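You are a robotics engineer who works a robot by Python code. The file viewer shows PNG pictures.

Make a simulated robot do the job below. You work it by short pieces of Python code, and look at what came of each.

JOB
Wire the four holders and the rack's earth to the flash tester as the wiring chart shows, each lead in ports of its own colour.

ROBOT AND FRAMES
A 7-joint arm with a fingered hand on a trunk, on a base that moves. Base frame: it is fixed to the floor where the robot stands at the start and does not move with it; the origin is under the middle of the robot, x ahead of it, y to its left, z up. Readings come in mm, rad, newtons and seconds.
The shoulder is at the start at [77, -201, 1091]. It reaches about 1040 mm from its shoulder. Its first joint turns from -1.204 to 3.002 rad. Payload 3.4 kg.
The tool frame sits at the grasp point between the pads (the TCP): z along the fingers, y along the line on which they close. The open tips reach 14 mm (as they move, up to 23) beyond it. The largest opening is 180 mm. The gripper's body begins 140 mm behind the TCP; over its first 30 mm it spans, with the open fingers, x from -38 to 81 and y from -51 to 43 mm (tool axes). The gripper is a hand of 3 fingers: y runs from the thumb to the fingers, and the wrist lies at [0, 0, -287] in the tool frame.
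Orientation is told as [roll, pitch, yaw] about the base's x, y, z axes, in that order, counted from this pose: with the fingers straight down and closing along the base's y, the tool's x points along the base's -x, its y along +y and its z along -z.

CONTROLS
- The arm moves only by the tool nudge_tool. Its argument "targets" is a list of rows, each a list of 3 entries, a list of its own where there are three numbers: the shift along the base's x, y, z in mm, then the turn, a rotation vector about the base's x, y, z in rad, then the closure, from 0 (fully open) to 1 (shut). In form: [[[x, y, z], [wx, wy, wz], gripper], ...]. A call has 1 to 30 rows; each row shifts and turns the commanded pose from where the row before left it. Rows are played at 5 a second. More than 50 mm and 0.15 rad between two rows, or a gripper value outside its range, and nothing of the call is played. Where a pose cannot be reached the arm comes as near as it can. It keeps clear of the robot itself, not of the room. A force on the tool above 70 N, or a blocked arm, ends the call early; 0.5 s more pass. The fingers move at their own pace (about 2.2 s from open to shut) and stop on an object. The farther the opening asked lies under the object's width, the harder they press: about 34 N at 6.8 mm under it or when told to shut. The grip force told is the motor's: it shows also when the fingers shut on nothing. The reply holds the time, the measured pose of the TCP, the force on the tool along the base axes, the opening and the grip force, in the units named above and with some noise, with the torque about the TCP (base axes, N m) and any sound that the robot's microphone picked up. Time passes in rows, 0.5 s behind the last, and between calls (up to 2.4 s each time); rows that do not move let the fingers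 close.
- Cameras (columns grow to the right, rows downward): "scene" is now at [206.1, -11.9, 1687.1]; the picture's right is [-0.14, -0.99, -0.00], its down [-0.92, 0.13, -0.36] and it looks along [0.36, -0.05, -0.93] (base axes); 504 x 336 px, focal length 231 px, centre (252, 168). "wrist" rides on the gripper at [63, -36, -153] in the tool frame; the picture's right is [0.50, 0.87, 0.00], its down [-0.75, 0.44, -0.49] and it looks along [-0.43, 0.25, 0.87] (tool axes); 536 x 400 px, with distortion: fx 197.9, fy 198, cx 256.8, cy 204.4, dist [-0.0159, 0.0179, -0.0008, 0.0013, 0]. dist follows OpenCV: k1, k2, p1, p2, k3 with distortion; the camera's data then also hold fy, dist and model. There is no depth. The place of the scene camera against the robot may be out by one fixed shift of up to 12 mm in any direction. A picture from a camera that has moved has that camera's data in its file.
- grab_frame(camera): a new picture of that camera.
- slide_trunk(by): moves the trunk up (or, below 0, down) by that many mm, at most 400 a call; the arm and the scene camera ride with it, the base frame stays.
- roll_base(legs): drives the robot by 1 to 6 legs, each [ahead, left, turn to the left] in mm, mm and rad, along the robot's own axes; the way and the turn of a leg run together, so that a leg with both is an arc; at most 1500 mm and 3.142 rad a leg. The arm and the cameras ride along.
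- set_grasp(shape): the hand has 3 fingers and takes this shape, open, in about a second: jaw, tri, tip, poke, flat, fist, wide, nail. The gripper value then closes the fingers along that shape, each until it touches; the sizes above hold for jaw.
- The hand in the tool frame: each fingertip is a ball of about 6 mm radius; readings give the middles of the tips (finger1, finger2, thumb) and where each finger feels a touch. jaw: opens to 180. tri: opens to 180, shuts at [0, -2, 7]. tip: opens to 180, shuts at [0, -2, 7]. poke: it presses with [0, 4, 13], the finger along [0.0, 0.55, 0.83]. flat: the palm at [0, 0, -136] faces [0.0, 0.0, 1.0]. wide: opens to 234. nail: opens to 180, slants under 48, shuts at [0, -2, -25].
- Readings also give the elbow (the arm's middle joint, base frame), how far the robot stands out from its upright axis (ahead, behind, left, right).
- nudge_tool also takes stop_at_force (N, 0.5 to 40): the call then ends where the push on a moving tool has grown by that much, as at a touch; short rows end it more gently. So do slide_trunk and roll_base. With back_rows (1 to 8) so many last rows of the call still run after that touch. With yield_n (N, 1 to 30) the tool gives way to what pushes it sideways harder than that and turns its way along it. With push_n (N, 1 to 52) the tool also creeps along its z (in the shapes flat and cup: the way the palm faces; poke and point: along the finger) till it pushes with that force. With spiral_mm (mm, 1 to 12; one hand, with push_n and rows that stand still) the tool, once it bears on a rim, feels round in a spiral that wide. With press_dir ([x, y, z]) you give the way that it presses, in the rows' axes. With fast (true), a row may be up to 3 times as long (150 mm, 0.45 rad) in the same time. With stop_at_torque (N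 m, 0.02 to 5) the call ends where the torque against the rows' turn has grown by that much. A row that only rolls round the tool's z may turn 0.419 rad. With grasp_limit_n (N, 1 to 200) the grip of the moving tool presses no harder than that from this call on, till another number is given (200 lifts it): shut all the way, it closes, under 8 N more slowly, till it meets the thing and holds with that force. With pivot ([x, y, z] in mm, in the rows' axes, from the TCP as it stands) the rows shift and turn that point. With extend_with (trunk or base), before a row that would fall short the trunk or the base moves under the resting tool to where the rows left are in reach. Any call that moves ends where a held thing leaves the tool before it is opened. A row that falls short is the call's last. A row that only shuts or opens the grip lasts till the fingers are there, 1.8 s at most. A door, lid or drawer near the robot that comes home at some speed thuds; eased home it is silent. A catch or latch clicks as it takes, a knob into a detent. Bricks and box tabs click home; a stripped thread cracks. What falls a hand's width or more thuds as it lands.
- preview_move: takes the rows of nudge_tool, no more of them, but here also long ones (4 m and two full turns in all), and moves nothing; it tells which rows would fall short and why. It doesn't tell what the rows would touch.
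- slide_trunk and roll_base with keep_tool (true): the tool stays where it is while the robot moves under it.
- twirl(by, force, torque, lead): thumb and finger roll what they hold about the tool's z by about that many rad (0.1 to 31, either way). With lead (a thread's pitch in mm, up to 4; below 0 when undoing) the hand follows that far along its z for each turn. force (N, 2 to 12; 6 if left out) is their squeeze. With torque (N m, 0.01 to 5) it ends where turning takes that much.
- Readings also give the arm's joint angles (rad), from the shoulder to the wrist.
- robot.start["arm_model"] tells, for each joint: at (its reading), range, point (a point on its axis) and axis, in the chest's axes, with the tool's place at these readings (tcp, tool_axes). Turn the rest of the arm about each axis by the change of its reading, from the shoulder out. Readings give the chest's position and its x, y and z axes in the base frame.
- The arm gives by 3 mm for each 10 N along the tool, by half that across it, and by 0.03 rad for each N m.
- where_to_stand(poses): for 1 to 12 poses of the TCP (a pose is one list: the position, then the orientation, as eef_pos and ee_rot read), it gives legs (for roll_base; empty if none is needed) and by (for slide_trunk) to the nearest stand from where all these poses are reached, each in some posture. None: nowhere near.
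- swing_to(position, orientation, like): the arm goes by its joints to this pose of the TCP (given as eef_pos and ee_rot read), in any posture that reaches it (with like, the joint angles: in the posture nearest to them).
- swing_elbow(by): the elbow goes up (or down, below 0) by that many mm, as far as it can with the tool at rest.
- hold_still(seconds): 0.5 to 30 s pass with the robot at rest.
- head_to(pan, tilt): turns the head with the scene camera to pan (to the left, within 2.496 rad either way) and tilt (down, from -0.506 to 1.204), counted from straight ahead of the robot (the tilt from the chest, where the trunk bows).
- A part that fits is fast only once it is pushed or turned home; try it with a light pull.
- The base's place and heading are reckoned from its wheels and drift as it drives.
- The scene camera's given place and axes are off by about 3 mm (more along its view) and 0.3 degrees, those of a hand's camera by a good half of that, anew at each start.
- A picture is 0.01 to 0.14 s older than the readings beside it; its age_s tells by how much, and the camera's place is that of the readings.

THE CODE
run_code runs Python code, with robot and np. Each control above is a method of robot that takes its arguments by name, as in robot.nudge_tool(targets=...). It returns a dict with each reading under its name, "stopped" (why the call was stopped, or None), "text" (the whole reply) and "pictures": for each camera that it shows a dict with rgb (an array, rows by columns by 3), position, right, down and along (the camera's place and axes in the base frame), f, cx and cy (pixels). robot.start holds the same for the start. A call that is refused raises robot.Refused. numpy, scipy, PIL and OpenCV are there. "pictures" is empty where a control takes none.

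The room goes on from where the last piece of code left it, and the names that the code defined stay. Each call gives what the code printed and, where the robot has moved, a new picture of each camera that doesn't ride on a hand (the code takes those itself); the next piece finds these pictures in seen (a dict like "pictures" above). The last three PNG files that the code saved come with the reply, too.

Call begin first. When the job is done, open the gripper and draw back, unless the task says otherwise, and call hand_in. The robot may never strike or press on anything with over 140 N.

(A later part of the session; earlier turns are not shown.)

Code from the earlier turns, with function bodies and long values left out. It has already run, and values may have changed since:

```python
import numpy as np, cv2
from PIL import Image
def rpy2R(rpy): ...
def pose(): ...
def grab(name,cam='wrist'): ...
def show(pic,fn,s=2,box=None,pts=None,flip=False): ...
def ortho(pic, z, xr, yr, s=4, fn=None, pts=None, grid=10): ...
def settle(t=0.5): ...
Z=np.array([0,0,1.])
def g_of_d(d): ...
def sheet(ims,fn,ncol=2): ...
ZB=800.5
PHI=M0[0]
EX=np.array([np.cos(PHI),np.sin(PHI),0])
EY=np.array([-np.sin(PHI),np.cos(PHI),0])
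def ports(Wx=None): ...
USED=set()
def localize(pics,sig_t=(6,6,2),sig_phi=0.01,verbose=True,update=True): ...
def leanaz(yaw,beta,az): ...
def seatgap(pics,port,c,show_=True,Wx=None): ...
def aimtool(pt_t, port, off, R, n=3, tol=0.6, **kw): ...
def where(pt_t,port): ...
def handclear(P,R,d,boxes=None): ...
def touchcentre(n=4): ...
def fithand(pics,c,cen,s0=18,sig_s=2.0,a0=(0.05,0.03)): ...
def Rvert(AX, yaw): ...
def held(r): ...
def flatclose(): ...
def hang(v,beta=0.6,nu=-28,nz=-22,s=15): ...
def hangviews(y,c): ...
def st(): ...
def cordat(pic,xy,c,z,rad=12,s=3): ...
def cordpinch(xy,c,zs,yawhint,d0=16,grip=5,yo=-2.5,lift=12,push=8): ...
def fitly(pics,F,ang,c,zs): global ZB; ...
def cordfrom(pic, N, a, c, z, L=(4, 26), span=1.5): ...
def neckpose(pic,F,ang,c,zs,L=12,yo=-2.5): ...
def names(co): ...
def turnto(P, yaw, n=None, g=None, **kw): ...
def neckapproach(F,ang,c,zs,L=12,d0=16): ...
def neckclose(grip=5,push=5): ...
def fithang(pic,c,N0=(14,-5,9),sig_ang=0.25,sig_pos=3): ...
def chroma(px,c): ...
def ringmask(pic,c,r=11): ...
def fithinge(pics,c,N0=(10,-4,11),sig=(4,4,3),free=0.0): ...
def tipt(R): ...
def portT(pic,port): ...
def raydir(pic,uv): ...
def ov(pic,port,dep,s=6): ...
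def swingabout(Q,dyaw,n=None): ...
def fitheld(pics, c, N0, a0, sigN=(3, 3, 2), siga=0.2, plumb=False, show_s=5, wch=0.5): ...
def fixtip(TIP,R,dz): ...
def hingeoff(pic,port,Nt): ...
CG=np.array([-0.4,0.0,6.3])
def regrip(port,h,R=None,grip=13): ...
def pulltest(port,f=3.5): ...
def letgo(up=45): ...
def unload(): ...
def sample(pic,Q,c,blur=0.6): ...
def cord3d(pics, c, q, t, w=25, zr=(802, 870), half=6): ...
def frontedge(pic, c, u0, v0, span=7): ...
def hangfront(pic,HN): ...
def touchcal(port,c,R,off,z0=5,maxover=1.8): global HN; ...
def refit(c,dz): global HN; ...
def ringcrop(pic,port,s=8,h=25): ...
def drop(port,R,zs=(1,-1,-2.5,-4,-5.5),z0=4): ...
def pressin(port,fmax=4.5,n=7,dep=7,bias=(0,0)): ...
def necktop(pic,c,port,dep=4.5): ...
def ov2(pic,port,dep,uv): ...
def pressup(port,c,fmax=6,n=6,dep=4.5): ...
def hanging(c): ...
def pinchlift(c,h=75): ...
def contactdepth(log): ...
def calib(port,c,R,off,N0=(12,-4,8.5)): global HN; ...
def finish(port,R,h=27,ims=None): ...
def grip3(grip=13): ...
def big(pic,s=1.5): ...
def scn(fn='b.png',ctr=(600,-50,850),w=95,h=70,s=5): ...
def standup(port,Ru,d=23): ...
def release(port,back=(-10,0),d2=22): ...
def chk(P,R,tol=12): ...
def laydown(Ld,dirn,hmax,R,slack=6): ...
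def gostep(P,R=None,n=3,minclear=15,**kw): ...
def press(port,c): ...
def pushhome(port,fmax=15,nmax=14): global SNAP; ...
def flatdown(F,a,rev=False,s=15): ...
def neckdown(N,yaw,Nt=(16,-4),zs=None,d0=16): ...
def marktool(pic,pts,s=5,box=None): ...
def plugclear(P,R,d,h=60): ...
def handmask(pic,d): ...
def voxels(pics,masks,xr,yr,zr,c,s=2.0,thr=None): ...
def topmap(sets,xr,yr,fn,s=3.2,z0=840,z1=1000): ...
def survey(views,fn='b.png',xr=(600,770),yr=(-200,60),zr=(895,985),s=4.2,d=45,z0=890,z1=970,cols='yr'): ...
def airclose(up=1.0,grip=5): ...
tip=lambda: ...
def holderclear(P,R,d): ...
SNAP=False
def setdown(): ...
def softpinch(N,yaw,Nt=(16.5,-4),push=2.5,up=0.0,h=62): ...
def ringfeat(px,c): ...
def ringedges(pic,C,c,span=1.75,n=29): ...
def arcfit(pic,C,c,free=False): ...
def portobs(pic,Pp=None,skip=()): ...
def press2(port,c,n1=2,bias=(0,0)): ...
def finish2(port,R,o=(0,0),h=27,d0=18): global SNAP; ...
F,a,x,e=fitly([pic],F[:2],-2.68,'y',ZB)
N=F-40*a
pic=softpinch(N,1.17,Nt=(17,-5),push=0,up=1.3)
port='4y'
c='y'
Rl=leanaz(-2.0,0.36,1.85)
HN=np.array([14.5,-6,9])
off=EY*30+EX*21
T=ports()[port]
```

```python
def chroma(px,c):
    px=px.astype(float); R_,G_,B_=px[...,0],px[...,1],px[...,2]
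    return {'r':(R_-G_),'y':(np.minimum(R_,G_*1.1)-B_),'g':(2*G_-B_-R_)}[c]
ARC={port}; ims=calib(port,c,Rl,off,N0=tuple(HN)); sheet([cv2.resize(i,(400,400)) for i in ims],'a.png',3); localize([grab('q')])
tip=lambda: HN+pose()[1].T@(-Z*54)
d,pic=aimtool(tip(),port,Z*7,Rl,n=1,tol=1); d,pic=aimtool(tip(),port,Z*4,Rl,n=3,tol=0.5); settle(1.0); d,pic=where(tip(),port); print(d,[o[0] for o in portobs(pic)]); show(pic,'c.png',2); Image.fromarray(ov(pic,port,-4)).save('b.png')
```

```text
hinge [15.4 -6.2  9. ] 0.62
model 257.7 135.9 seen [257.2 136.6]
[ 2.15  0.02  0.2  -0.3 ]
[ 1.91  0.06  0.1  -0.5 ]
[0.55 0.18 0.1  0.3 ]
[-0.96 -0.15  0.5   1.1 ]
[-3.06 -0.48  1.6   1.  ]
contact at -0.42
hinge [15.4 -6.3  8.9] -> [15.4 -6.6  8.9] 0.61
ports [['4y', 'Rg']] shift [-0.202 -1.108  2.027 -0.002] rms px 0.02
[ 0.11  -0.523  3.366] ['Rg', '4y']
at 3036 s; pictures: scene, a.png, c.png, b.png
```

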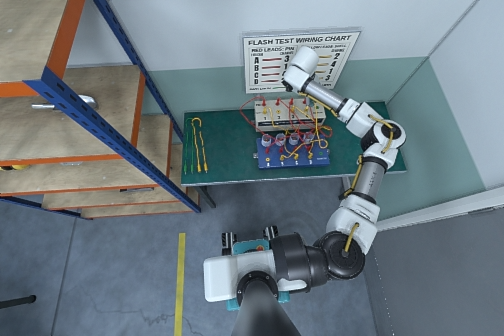

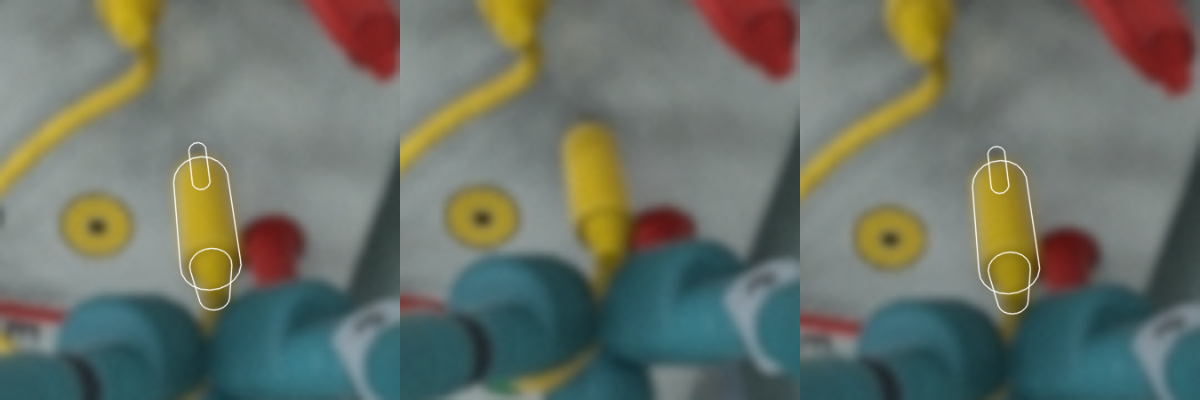

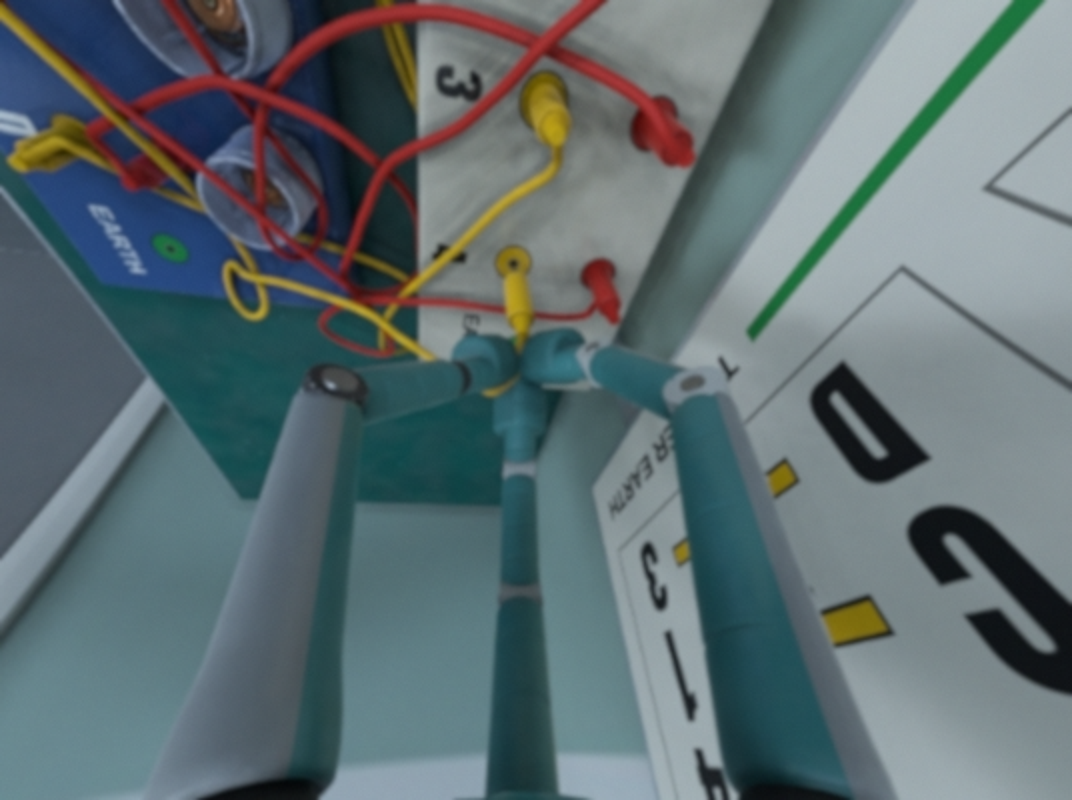

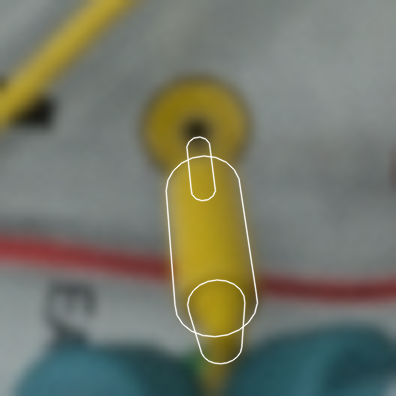

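```python
r,d,pic,im2=drop(port,Rl); sheet([cv2.resize(i,(300,300)) for i in im2],'b.png',3); Image.fromarray(cv2.resize(ov(pic,port,3.5),(600,600))).save('a.png'); st()
```

```text
[ 0.17 -0.27  3.53]
[ 0.81 -1.38  1.02] [0.1, -0.2, 0.0]
[-0.97 -1.13 -0.53] [0.1, 0.1, -0.4]
[-0.16  0.06 -3.43] [-0.6, 0.0, 0.3]
[ 0.08  0.1  -3.9 ] [0.1, -0.4, 0.4]
[ 0.46  0.31 -5.33] [-0.3, 1.0, 0.1]
tcp [675.6, -166.7, 962.9] [0.237, -0.272, -2.034] elbow [319.0, -238.8, 1232.3] q [1.499, 0.738, -1.536, 1.492, 1.175, -1.7, 1.168] chest [1.4, 193.6, 1259.6] base [-13.5, 198.6, -0.002] out [737.0, 280.0, 270.0, 515.0] clr (51, 'chart', 4) F [-0.3, 1.0, 0.1]
at 3045 s; pictures: scene, b.png, a.png
```

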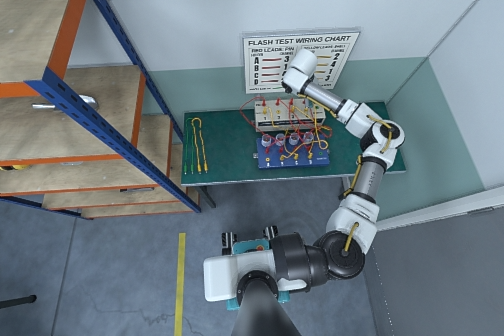

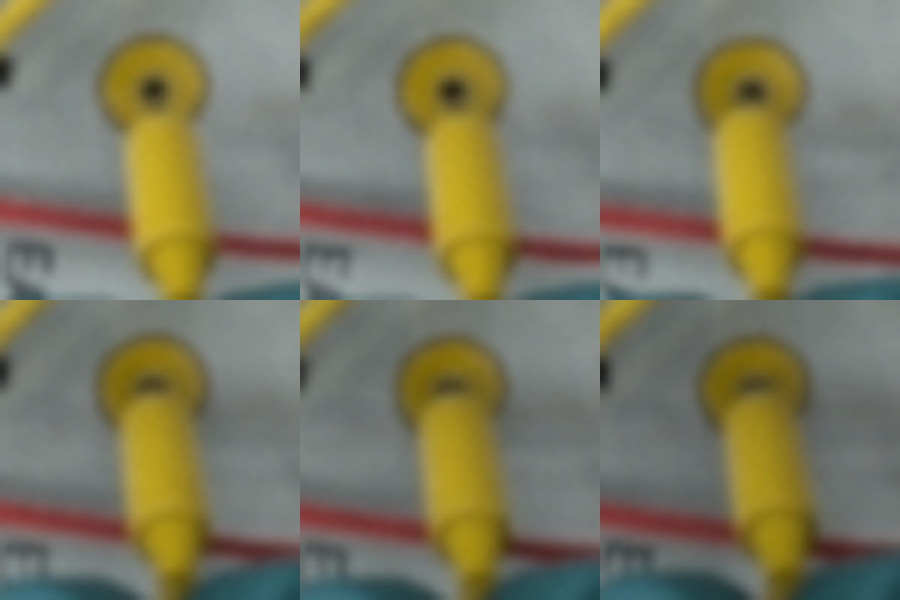

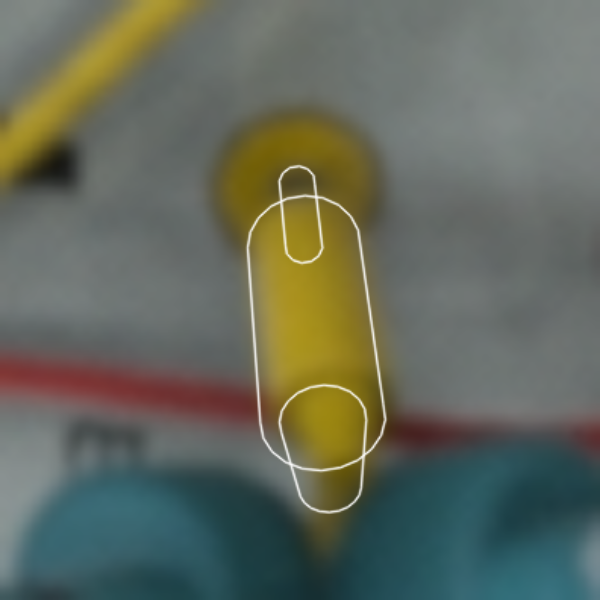

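```python
r,pic=press2(port,c,n1=3); st()
```

```text
[ 0.4  1.  -8.1] [-0.3, 0.0, 2.4] None
[ -0.3   1.  -10.2] [-0.5, -1.0, 0.8] None
[  0.3   0.6 -13.2] [0.8, 0.2, 1.9] None
0 off [-0.  -0.2] h 54.8 [0.8, 0.2, 1.9] None
1 off [-0.7  0.2] h 53.0 [0.1, 0.3, 0.9] None
2 off [-0.5  0.4] h 52.1 [0.4, -0.3, 0.3] None
3 off [0.1 0. ] h 49.8 [0.6, -0.1, 1.7] None
4 off [0.7 0. ] h 47.7 [-0.7, 0.2, 0.6] None
5 off [-0.7 -0.5] h 44.7 [0.9, -0.2, 1.8] None
6 off [-0.8 -0.5] h 42.5 [0.6, 0.4, 1.0] None
7 off [-0.3 -2.2] h 41.7 [0.5, 0.0, 3.3] None
8 off [ 2.2 -0.6] h 39.0 [0.1, -0.5, 3.0] None
0 off [ 2.5 -2.1] h 39.0 [0.1, -0.5, 3.0] None
1 off [0.  0.4] h 39.1 [0.0, -1.0, 3.2] [[5.5, 1.7, 5.7], None, None]
2 off [-1.5  3.3] h 36.0 [0.5, -0.4, 1.6] [[8.1, 1.3, 5.9], None, None]
3 off [-0.1 -0.9] h 35.5 [-0.2, -1.0, 3.4] [[6.1, 1.8, 4.3], None, None]
4 off [1.1 0.3] h 34.1 [0.4, -0.5, 4.2] [[5.5, 1.7, 4.2], None, None]
5 off [-0.2 -0. ] h 31.6 [0.6, -1.1, 4.2] None
tcp [677.1, -166.5, 932.1] [0.238, -0.274, -2.033] elbow [319.2, -236.5, 1216.6] q [1.45, 0.731, -1.541, 1.478, 1.141, -1.658, 1.176] chest [0.2, 194.4, 1260.9] base [-13.5, 198.6, -0.002] out [737.0, 280.0, 270.0, 513.0] clr (51, 'chart', 3) F [0.6, -1.1, 4.2]
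at 3068 s; pictures: scene, a.png
```

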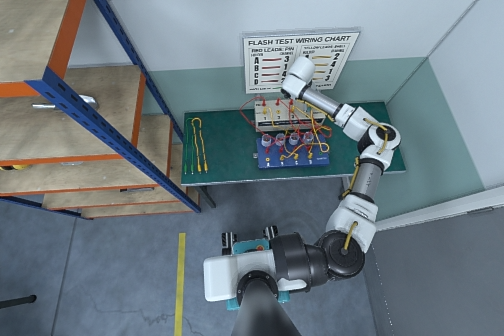

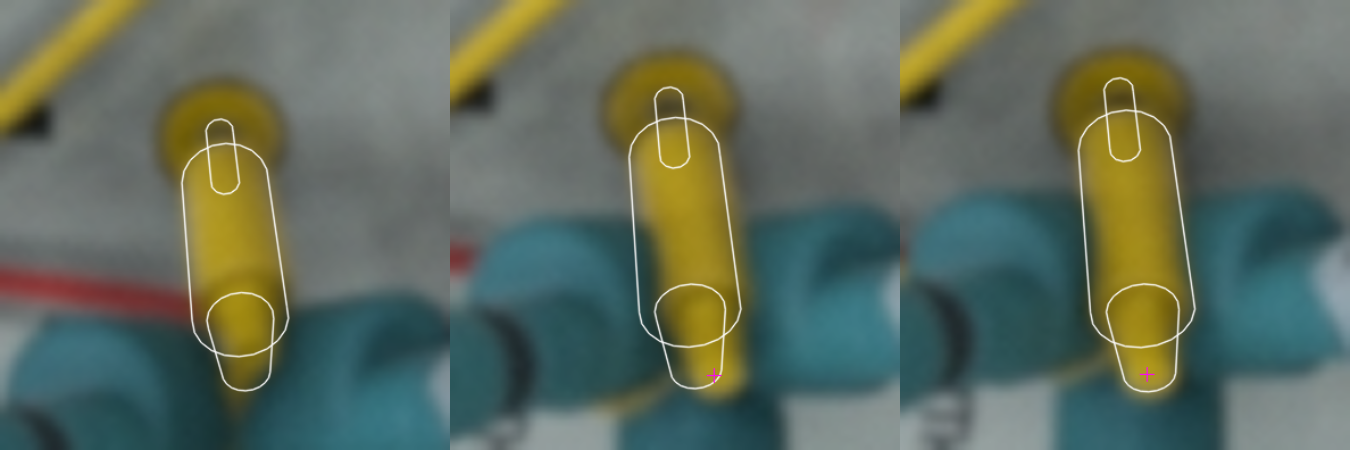

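```python
Ru=leanaz(-1.75,0.08,np.pi+PHI); print(plugclear(T+Z*17-Ru@CG,Ru,17,h=48))
pic,im2=standup(port,Ru,d=17); sheet([cv2.resize(i,(450,450)) for i in im2],'a.png',2); st(); show(pic,'b.png',2); localize([pic]); print(necktop(pic,c,port,6)[0])
```

```text
(21.0, '4r')
[-1.5, -0.2, -0.1] None
tcp [677.1, -150.7, 954.3] [0.088, 0.01, -1.744] elbow [298.8, -259.6, 1225.8] q [1.466, 0.822, -1.415, 1.431, 1.412, -1.545, 0.771] chest [1.3, 193.0, 1259.8] base [-13.5, 198.6, -0.002] out [733.0, 280.0, 270.0, 544.0] clr (44, 'chart', 3) F [-1.5, -0.2, -0.1]
ports [['Rg']] shift [ 1.218  0.143 -0.093  0.   ] rms px 0.0
[-2.979 -0.533]
at 3074 s; pictures: scene, a.png, b.png
```

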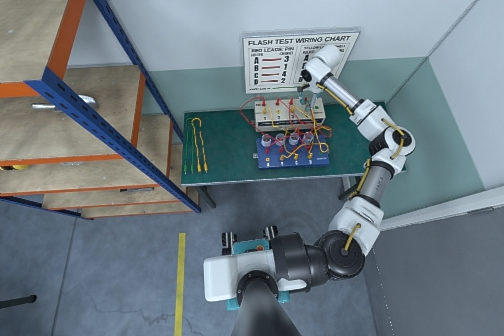

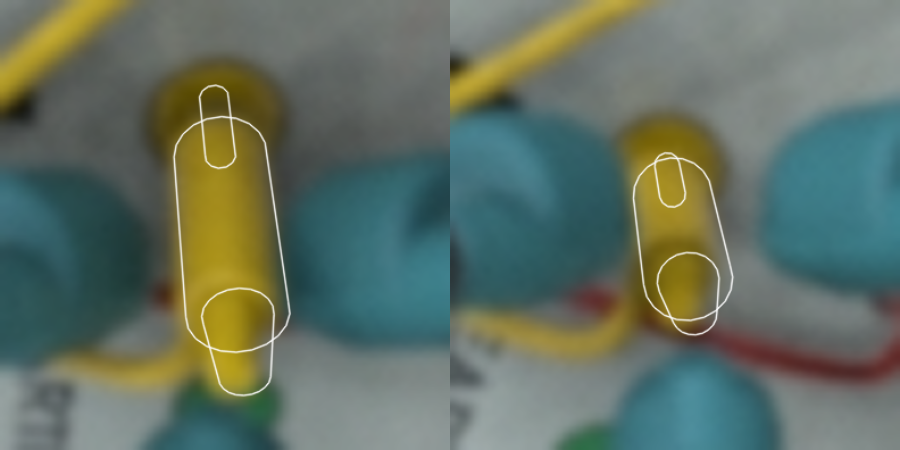

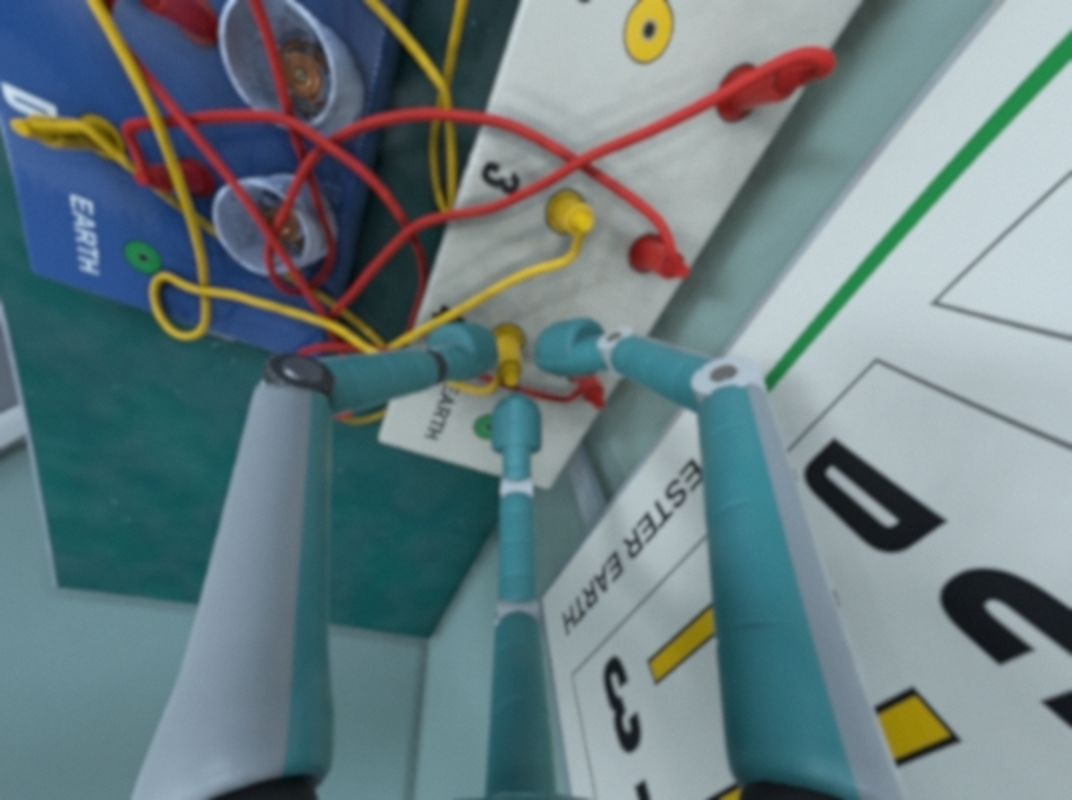

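```python
ok,ims=finish2(port,Ru,o=(-1.5,0)); print(ok,SNAP); sheet([cv2.resize(i,(400,400)) for i in ims],'a.png',3)
if ok and SNAP:
    r=release(port,back=(-8,0),d2=18); pic=grab('w'); show(pic,'b.png',2); sheet(seatgap([pic],port,c),'c.png',2)
st()
```

```text
[-0.5  0.5 -0.5] [-0.3, 1.3, -0.3]
F [0.9, 0.2, 0.7] w 5.1 gf 8.9 tips [[8, 5, 7], [-8, 6, 8], [-1, -8, 7]] touch [[4.6, 3.2, 7.4], [-6.5, 3.6, 8.2], [-0.3, -5.2, 8.0]] 
start [-1.6 -0.9 26.2] [-0.5, 0.0, 0.1]
25.4/4.8 25.3/6.1 23.3/9.8 23.5/12.7 21.2/12.3 18.4/9.8* 18.3/13.4 16.9/16.5 snap True side [-3.5, 0.0] [-2.1  1.2]
True True
[0.0, 0.0, 0.2] 
[0.7, -0.5, 0.4] 
[0.3, 0.0, -0.1] 
tcp [664.4, -154.2, 1007.0] [0.082, 0.013, -1.748] elbow [293.6, -271.4, 1246.5] q [1.534, 0.85, -1.379, 1.48, 1.457, -1.642, 0.789] chest [0.9, 193.1, 1257.7] base [-13.5, 198.6, -0.002] out [722.0, 280.0, 270.0, 553.0] clr (56, 'chart', 3) F [0.3, 0.0, -0.1]
at 3104 s; pictures: scene, a.png, b.png, c.png
```

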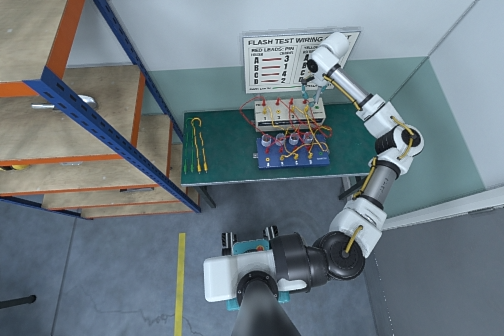

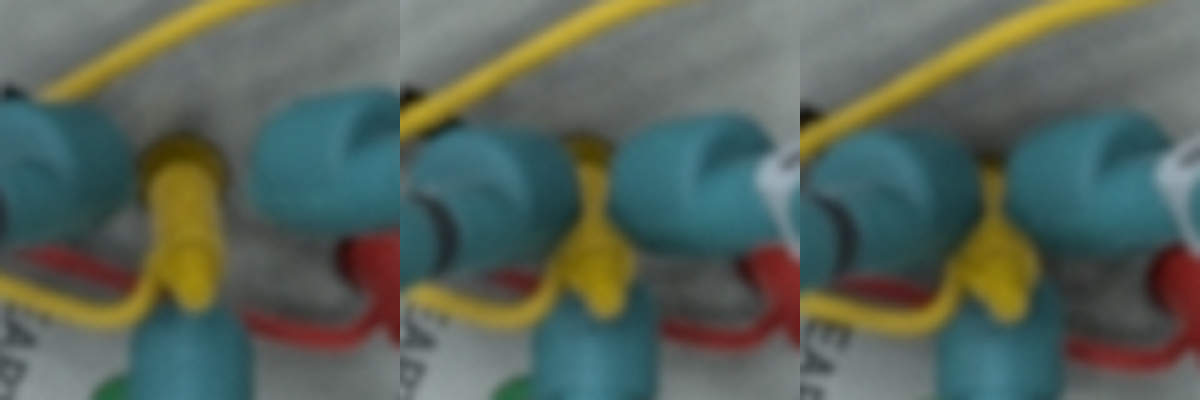

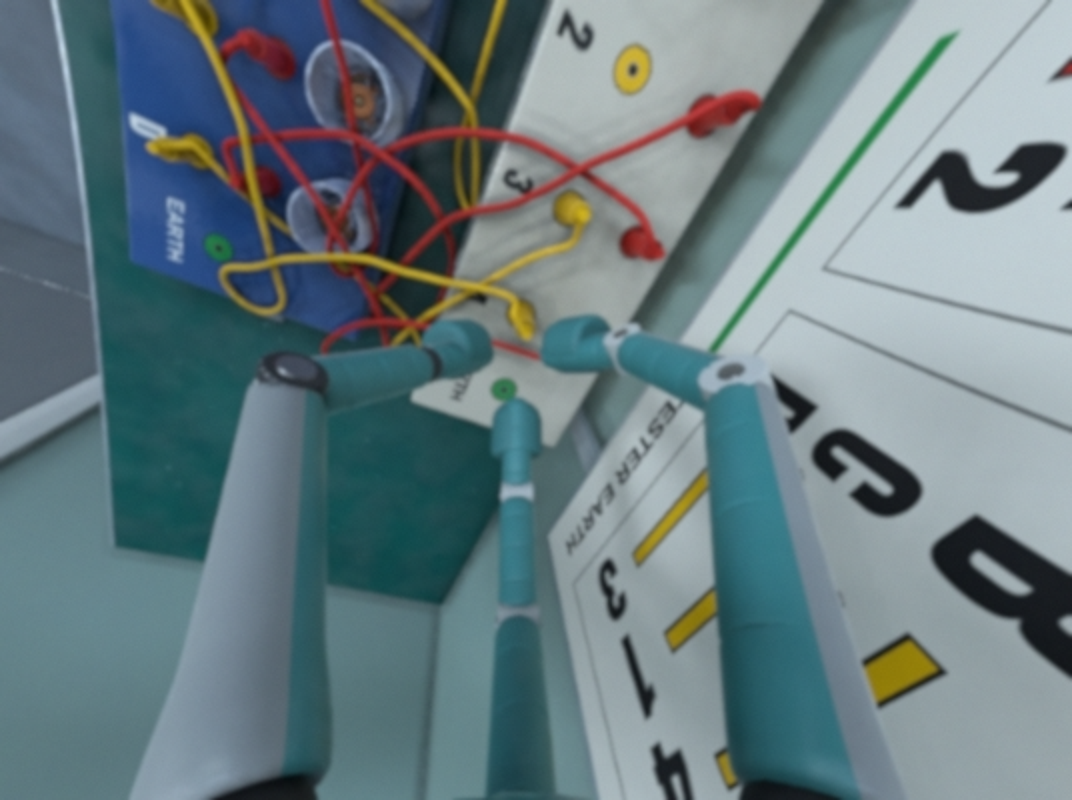

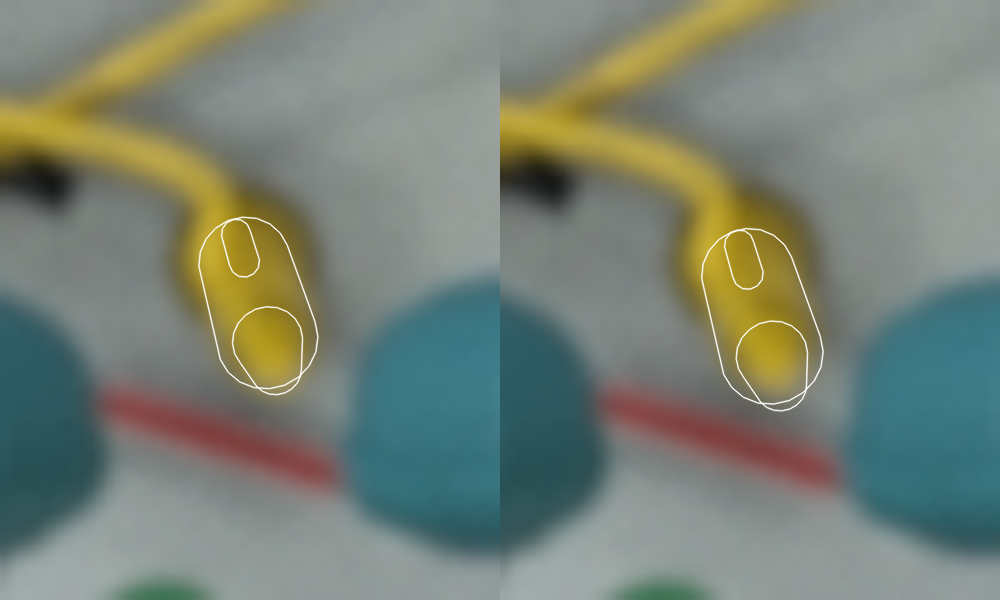

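```python
ARC=set()
r=gostep([600,-100,1060],rpy2R([0,0,-1.0]),n=1,step=25,g=g_of_d(40)); r=gostep([580,150,1060],rpy2R([0,0,-0.3]),n=2,step=30); st()
r=gostep([640,340,960],leanaz(0.0,0.15,-1.9),n=3,step=25); settle(0.5); pa=grab('v'); st(); show(pa,'a.png',2); scn('c.png',(600,330,850),70,65,6)
```

```text
tcp [577.8, 147.9, 1059.5] [-0.001, 0.003, -0.297] elbow [374.6, -151.1, 1276.4] q [1.724, 0.475, -1.415, 1.717, 1.7, -1.763, -0.014] chest [5.1, 196.7, 1236.0] base [-13.6, 198.6, -0.002] out [670.0, 280.0, 271.0, 423.0] clr (146, 'chart', 3) F [0.0, -0.9, 0.2]
tcp [641.1, 340.2, 961.0] [0.146, -0.044, -0.004] elbow [402.9, 2.4, 1220.0] q [1.56, 0.066, -1.464, 1.279, 1.501, -1.501, -0.363] chest [5.1, 197.8, 1238.7] base [-13.5, 198.5, -0.002] out [722.0, 280.0, 271.0, 272.0] clr (125, 'wall', 3) F [0.3, 0.0, 0.3]
at 3114 s; pictures: scene, a.png, c.png
```

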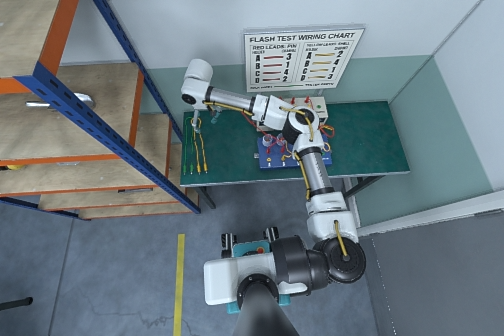

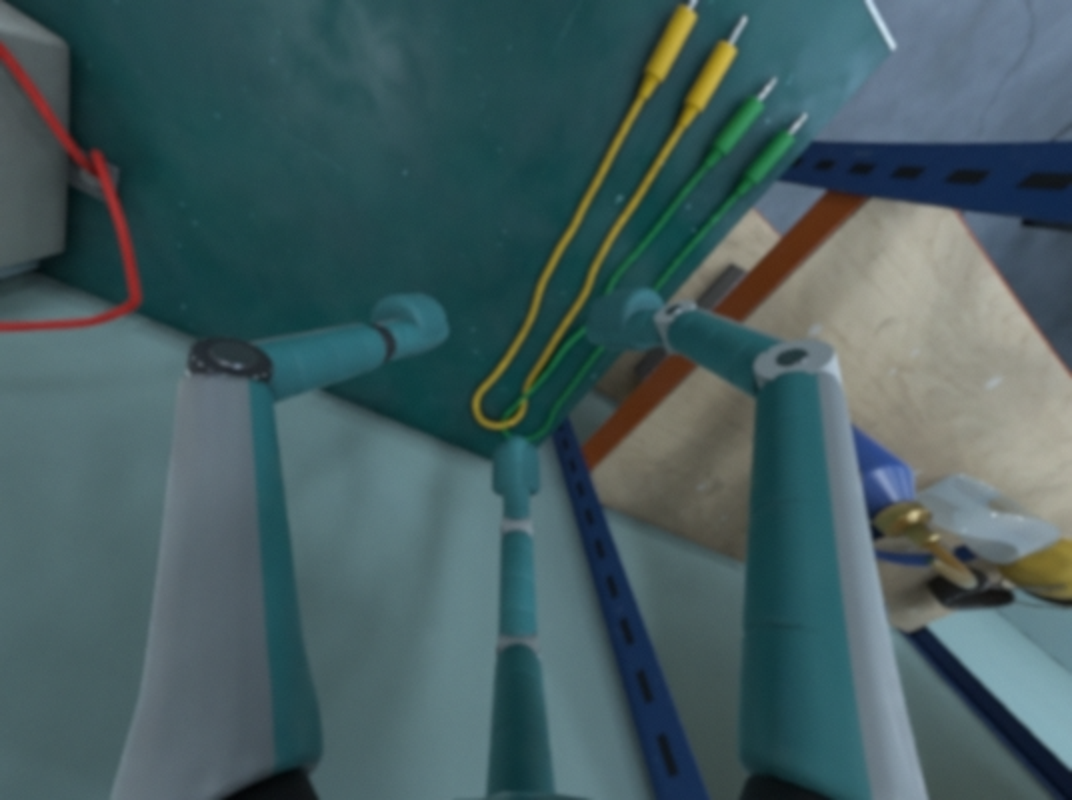

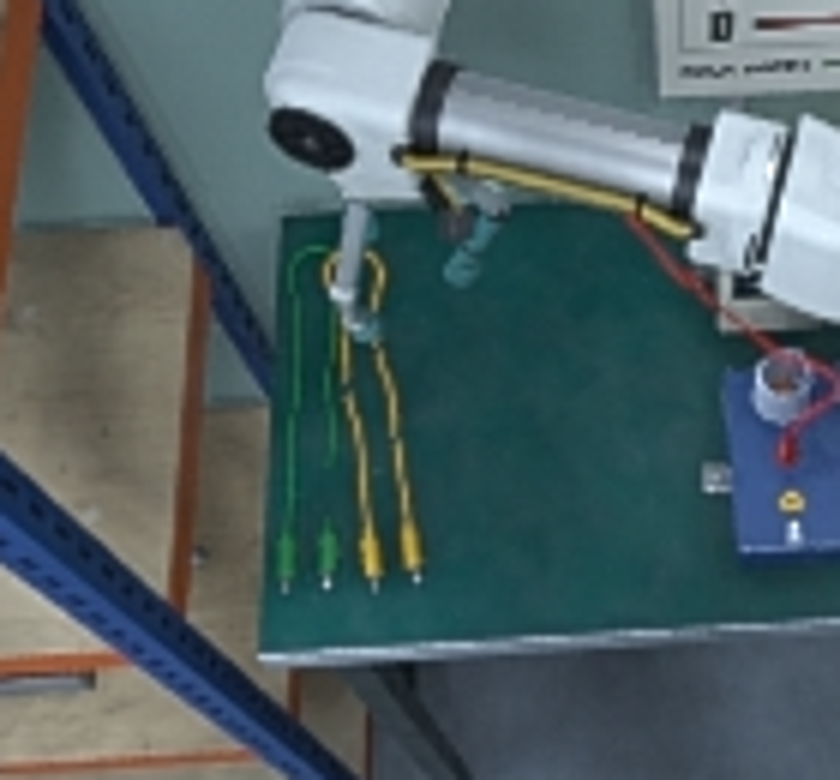

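```python
R_=leanaz(-0.3,0.3,np.pi); P_=np.array([725,385,865.]); print(handclear(P_,R_,40))
r=gostep([690,370,910],R_,n=2,step=15); r=gostep(P_,R_,n=1,step=12); settle(0.5); pb=grab('v'); st(); show(pb,'a.png',2); ortho(pb,ZB+4,(660,800),(360,500),s=6.5,fn='b.png')
```

```text
(39.5, 'wall')
tcp [723.9, 385.8, 866.0] [0.091, -0.285, -0.318] elbow [381.8, 122.0, 1177.2] q [1.468, -0.248, -1.669, 0.815, 1.234, -1.295, -0.138] chest [6.3, 198.3, 1231.7] base [-13.5, 198.6, -0.002] out [796.0, 280.0, 271.0, 273.0] clr (71, 'shelf', 3) F [0.6, -0.7, 0.9]
at 3119 s; pictures: scene, a.png, b.png
```

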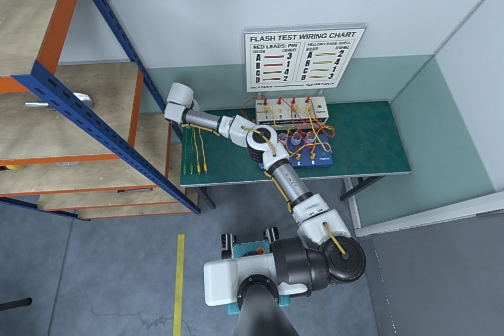

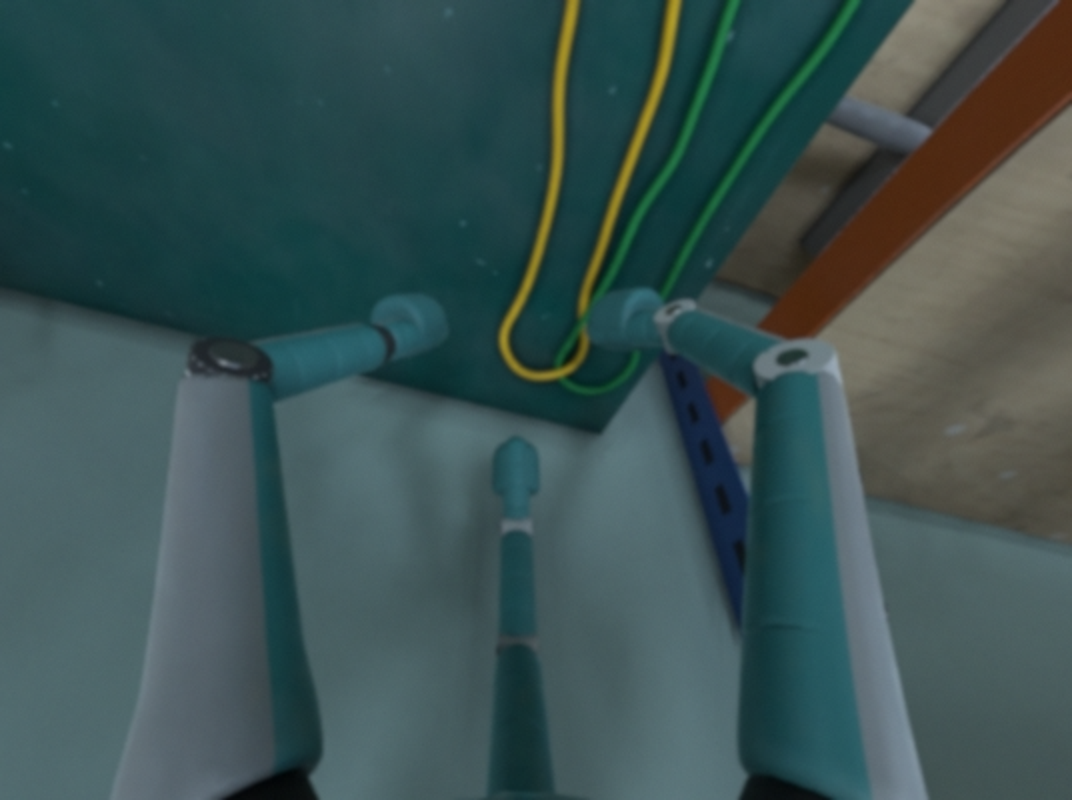

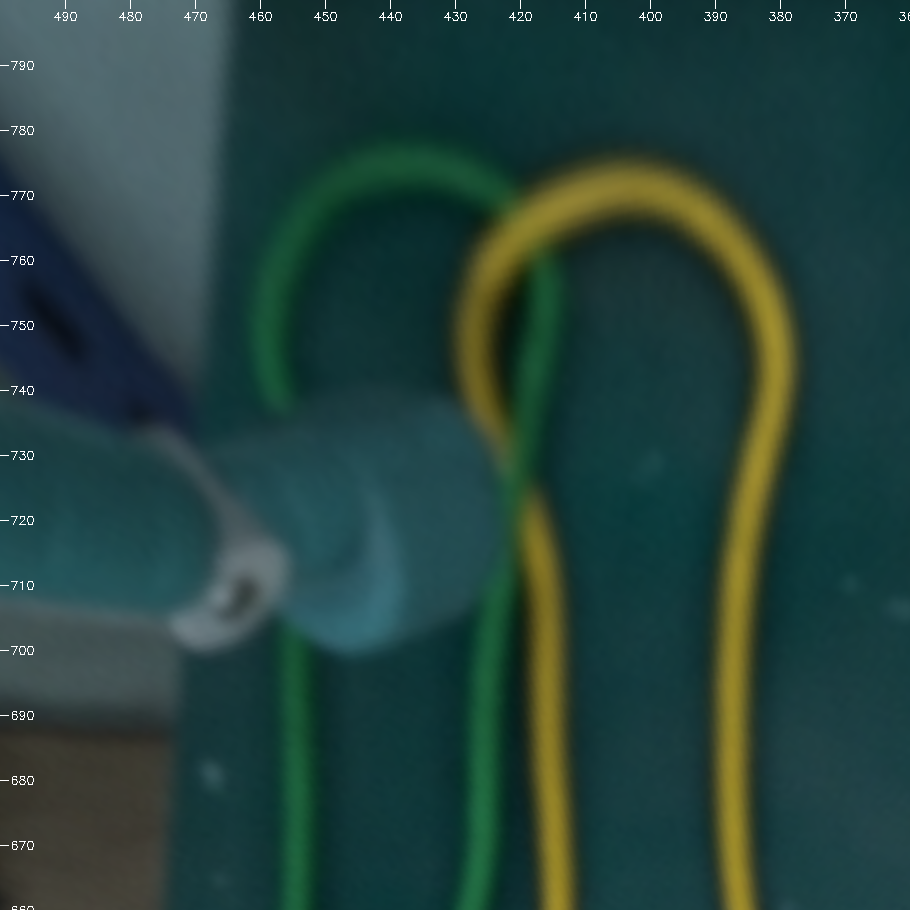

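```python
st()
p=grab('w'); 
s=grab('s','scene')
import inspect
print(USED)
```

```text
tcp [723.9, 385.8, 866.0] [0.091, -0.285, -0.318] elbow [381.8, 122.0, 1177.2] q [1.468, -0.248, -1.669, 0.815, 1.234, -1.295, -0.138] chest [6.3, 198.3, 1231.7] base [-13.5, 198.6, -0.002] out [796.0, 280.0, 271.0, 273.0] clr (71, 'shelf', 3) F [0.6, -0.7, 0.9]
{'Dy', '3y', 'Br', 'Dr', '3r', '4y', '2r', 'By', 'Ar', 'Cy', 'Cr', '1y', '1r', '4r'}
at 3119 s; pictures: none, as the robot has not moved
```

```python
show(p,'a.png'); show(s,'b.png')
```

```text
at 3119 s; pictures: a.png, b.png
```

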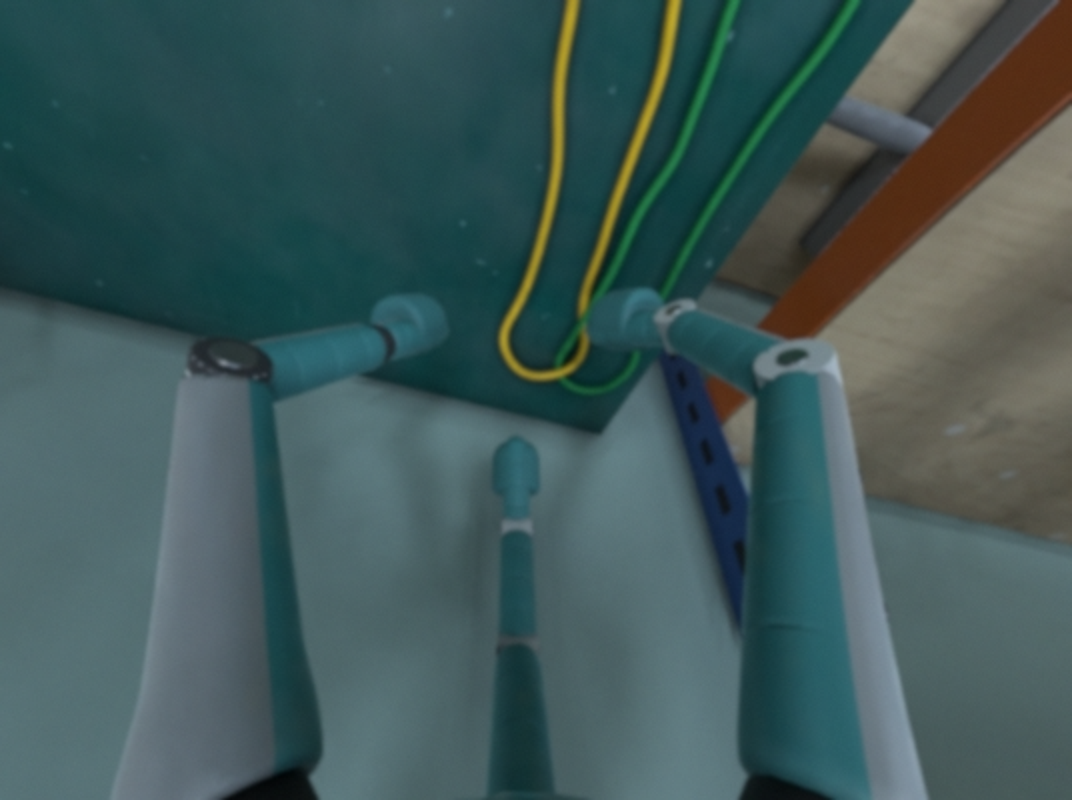

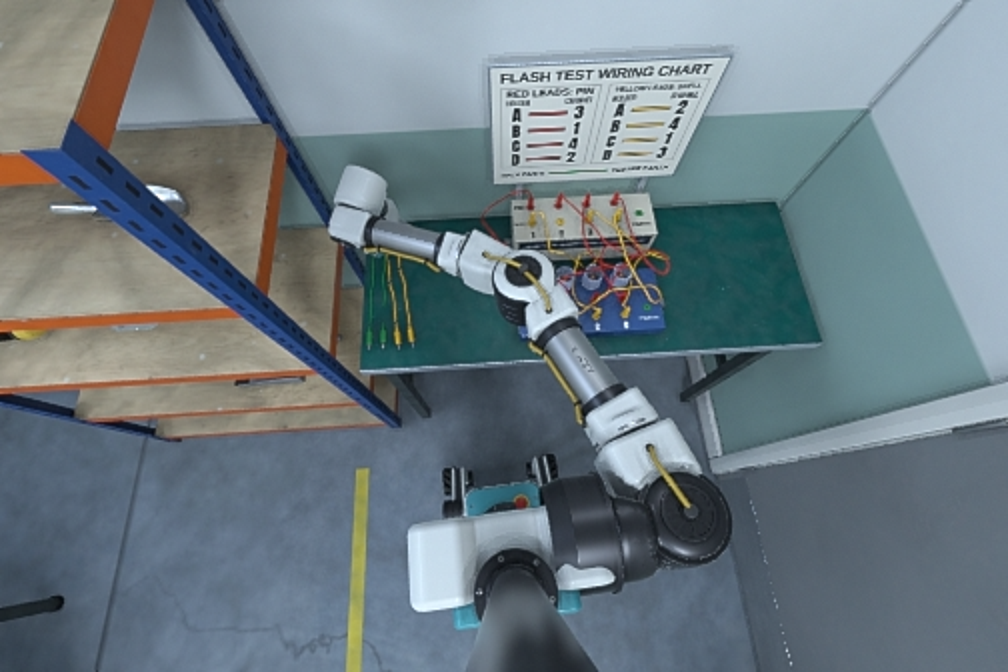

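```python
import linecache
import os
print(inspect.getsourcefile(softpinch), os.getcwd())
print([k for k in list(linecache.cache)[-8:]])
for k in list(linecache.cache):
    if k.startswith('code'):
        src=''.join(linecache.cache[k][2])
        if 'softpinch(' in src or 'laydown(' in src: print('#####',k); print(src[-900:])
```

```text
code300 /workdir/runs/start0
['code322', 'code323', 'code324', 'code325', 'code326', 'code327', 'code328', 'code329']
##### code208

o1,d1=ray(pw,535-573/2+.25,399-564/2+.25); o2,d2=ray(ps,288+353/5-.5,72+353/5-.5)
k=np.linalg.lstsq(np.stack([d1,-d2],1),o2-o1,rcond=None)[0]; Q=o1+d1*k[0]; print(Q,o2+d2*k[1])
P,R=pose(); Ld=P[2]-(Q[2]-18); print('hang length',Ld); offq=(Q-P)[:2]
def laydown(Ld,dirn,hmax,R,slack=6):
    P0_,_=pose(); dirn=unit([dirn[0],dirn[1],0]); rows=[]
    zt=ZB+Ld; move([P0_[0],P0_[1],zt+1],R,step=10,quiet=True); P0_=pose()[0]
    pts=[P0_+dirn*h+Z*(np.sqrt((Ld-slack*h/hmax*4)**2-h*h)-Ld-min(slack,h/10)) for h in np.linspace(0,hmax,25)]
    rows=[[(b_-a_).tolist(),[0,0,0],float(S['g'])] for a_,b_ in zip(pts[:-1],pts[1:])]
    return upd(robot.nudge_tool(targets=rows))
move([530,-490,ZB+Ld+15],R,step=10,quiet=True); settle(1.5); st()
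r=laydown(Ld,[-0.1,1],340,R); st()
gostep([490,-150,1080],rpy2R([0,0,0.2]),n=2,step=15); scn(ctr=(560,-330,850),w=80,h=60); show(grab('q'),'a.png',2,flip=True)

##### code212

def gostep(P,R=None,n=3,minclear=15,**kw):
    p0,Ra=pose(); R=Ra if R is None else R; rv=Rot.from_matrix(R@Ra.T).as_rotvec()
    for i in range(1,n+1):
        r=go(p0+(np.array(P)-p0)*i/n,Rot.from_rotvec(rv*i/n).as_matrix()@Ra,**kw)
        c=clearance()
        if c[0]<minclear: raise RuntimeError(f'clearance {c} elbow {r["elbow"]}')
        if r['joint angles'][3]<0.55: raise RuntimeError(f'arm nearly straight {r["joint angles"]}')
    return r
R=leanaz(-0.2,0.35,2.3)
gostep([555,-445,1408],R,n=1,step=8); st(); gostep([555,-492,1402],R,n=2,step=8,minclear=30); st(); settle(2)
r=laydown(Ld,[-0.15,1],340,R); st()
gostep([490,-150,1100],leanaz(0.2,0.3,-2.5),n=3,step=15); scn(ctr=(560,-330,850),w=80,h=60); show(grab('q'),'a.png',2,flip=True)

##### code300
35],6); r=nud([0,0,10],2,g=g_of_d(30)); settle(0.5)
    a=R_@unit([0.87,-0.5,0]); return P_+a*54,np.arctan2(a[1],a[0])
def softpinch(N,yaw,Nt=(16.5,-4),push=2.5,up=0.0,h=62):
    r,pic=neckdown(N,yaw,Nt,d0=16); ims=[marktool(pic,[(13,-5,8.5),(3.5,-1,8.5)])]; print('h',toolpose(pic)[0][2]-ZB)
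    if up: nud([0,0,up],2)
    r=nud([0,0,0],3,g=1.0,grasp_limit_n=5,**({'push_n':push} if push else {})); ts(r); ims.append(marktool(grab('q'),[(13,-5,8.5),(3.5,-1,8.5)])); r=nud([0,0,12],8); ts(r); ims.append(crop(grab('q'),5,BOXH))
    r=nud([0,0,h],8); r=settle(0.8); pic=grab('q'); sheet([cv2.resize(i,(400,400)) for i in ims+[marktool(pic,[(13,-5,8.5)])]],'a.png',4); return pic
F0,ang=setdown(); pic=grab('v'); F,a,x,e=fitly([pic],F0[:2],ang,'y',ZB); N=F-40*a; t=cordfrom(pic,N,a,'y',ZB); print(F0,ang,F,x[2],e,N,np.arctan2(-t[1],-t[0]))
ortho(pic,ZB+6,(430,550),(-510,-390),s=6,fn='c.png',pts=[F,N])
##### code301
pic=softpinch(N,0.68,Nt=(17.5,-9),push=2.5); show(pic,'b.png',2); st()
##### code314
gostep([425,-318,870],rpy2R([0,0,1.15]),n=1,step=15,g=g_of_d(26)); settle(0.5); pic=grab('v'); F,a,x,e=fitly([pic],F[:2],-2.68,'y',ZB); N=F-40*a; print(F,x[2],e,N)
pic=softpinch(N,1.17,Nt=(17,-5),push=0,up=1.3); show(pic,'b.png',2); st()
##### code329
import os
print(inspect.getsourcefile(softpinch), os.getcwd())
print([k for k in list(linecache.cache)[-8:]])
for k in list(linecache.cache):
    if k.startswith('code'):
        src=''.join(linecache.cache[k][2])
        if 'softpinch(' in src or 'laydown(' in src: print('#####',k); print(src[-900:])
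at 3119 s; pictures: none, as the robot has not moved
```

```python
ARC=set()
r=gostep([650,370,910],leanaz(-0.15,0.15,np.pi),n=2,step=20); r=gostep([520,365,875],rpy2R([0,0,0.03]),n=2,step=20,g=g_of_d(26)); settle(0.5)
pic=grab('v'); c='y'; F,a,x,e=fitly([pic],[466,370],np.pi,'y',ZB); N=F-40*a; t=cordfrom(pic,N,a,'y',ZB); print(F,x[2],e,N,np.arctan2(-t[1],-t[0]))
Fg,ag,xg,eg=fitly([pic],[473,439],np.pi,'g',ZB); print('green',Fg,xg[2],eg)
ortho(pic,ZB+6,(430,580),(330,490),s=5,fn='a.png',pts=[F,N,Fg,Fg-40*ag]); show(pic,'b.png',2); st()
```

```text
[466.547 369.859 807.   ] 3.1970221623820763 0.330714701886493 [506.485 372.075 807.   ] 0.05048105518403562
green [467.182 438.689 807.   ] 3.089886123053428 0.5942697910103325
tcp [518.2, 365.0, 876.5] [0.003, 0.007, 0.037] elbow [408.0, 13.8, 1182.5] q [1.482, 0.037, -1.604, 1.566, 1.442, -1.531, -0.077] chest [5.2, 197.9, 1234.1] base [-13.5, 198.6, -0.002] out [596.0, 280.0, 271.0, 271.0] clr (102, 'shelf', 3) F [-0.8, 0.0, 0.1]
at 3125 s; pictures: scene, a.png, b.png
```

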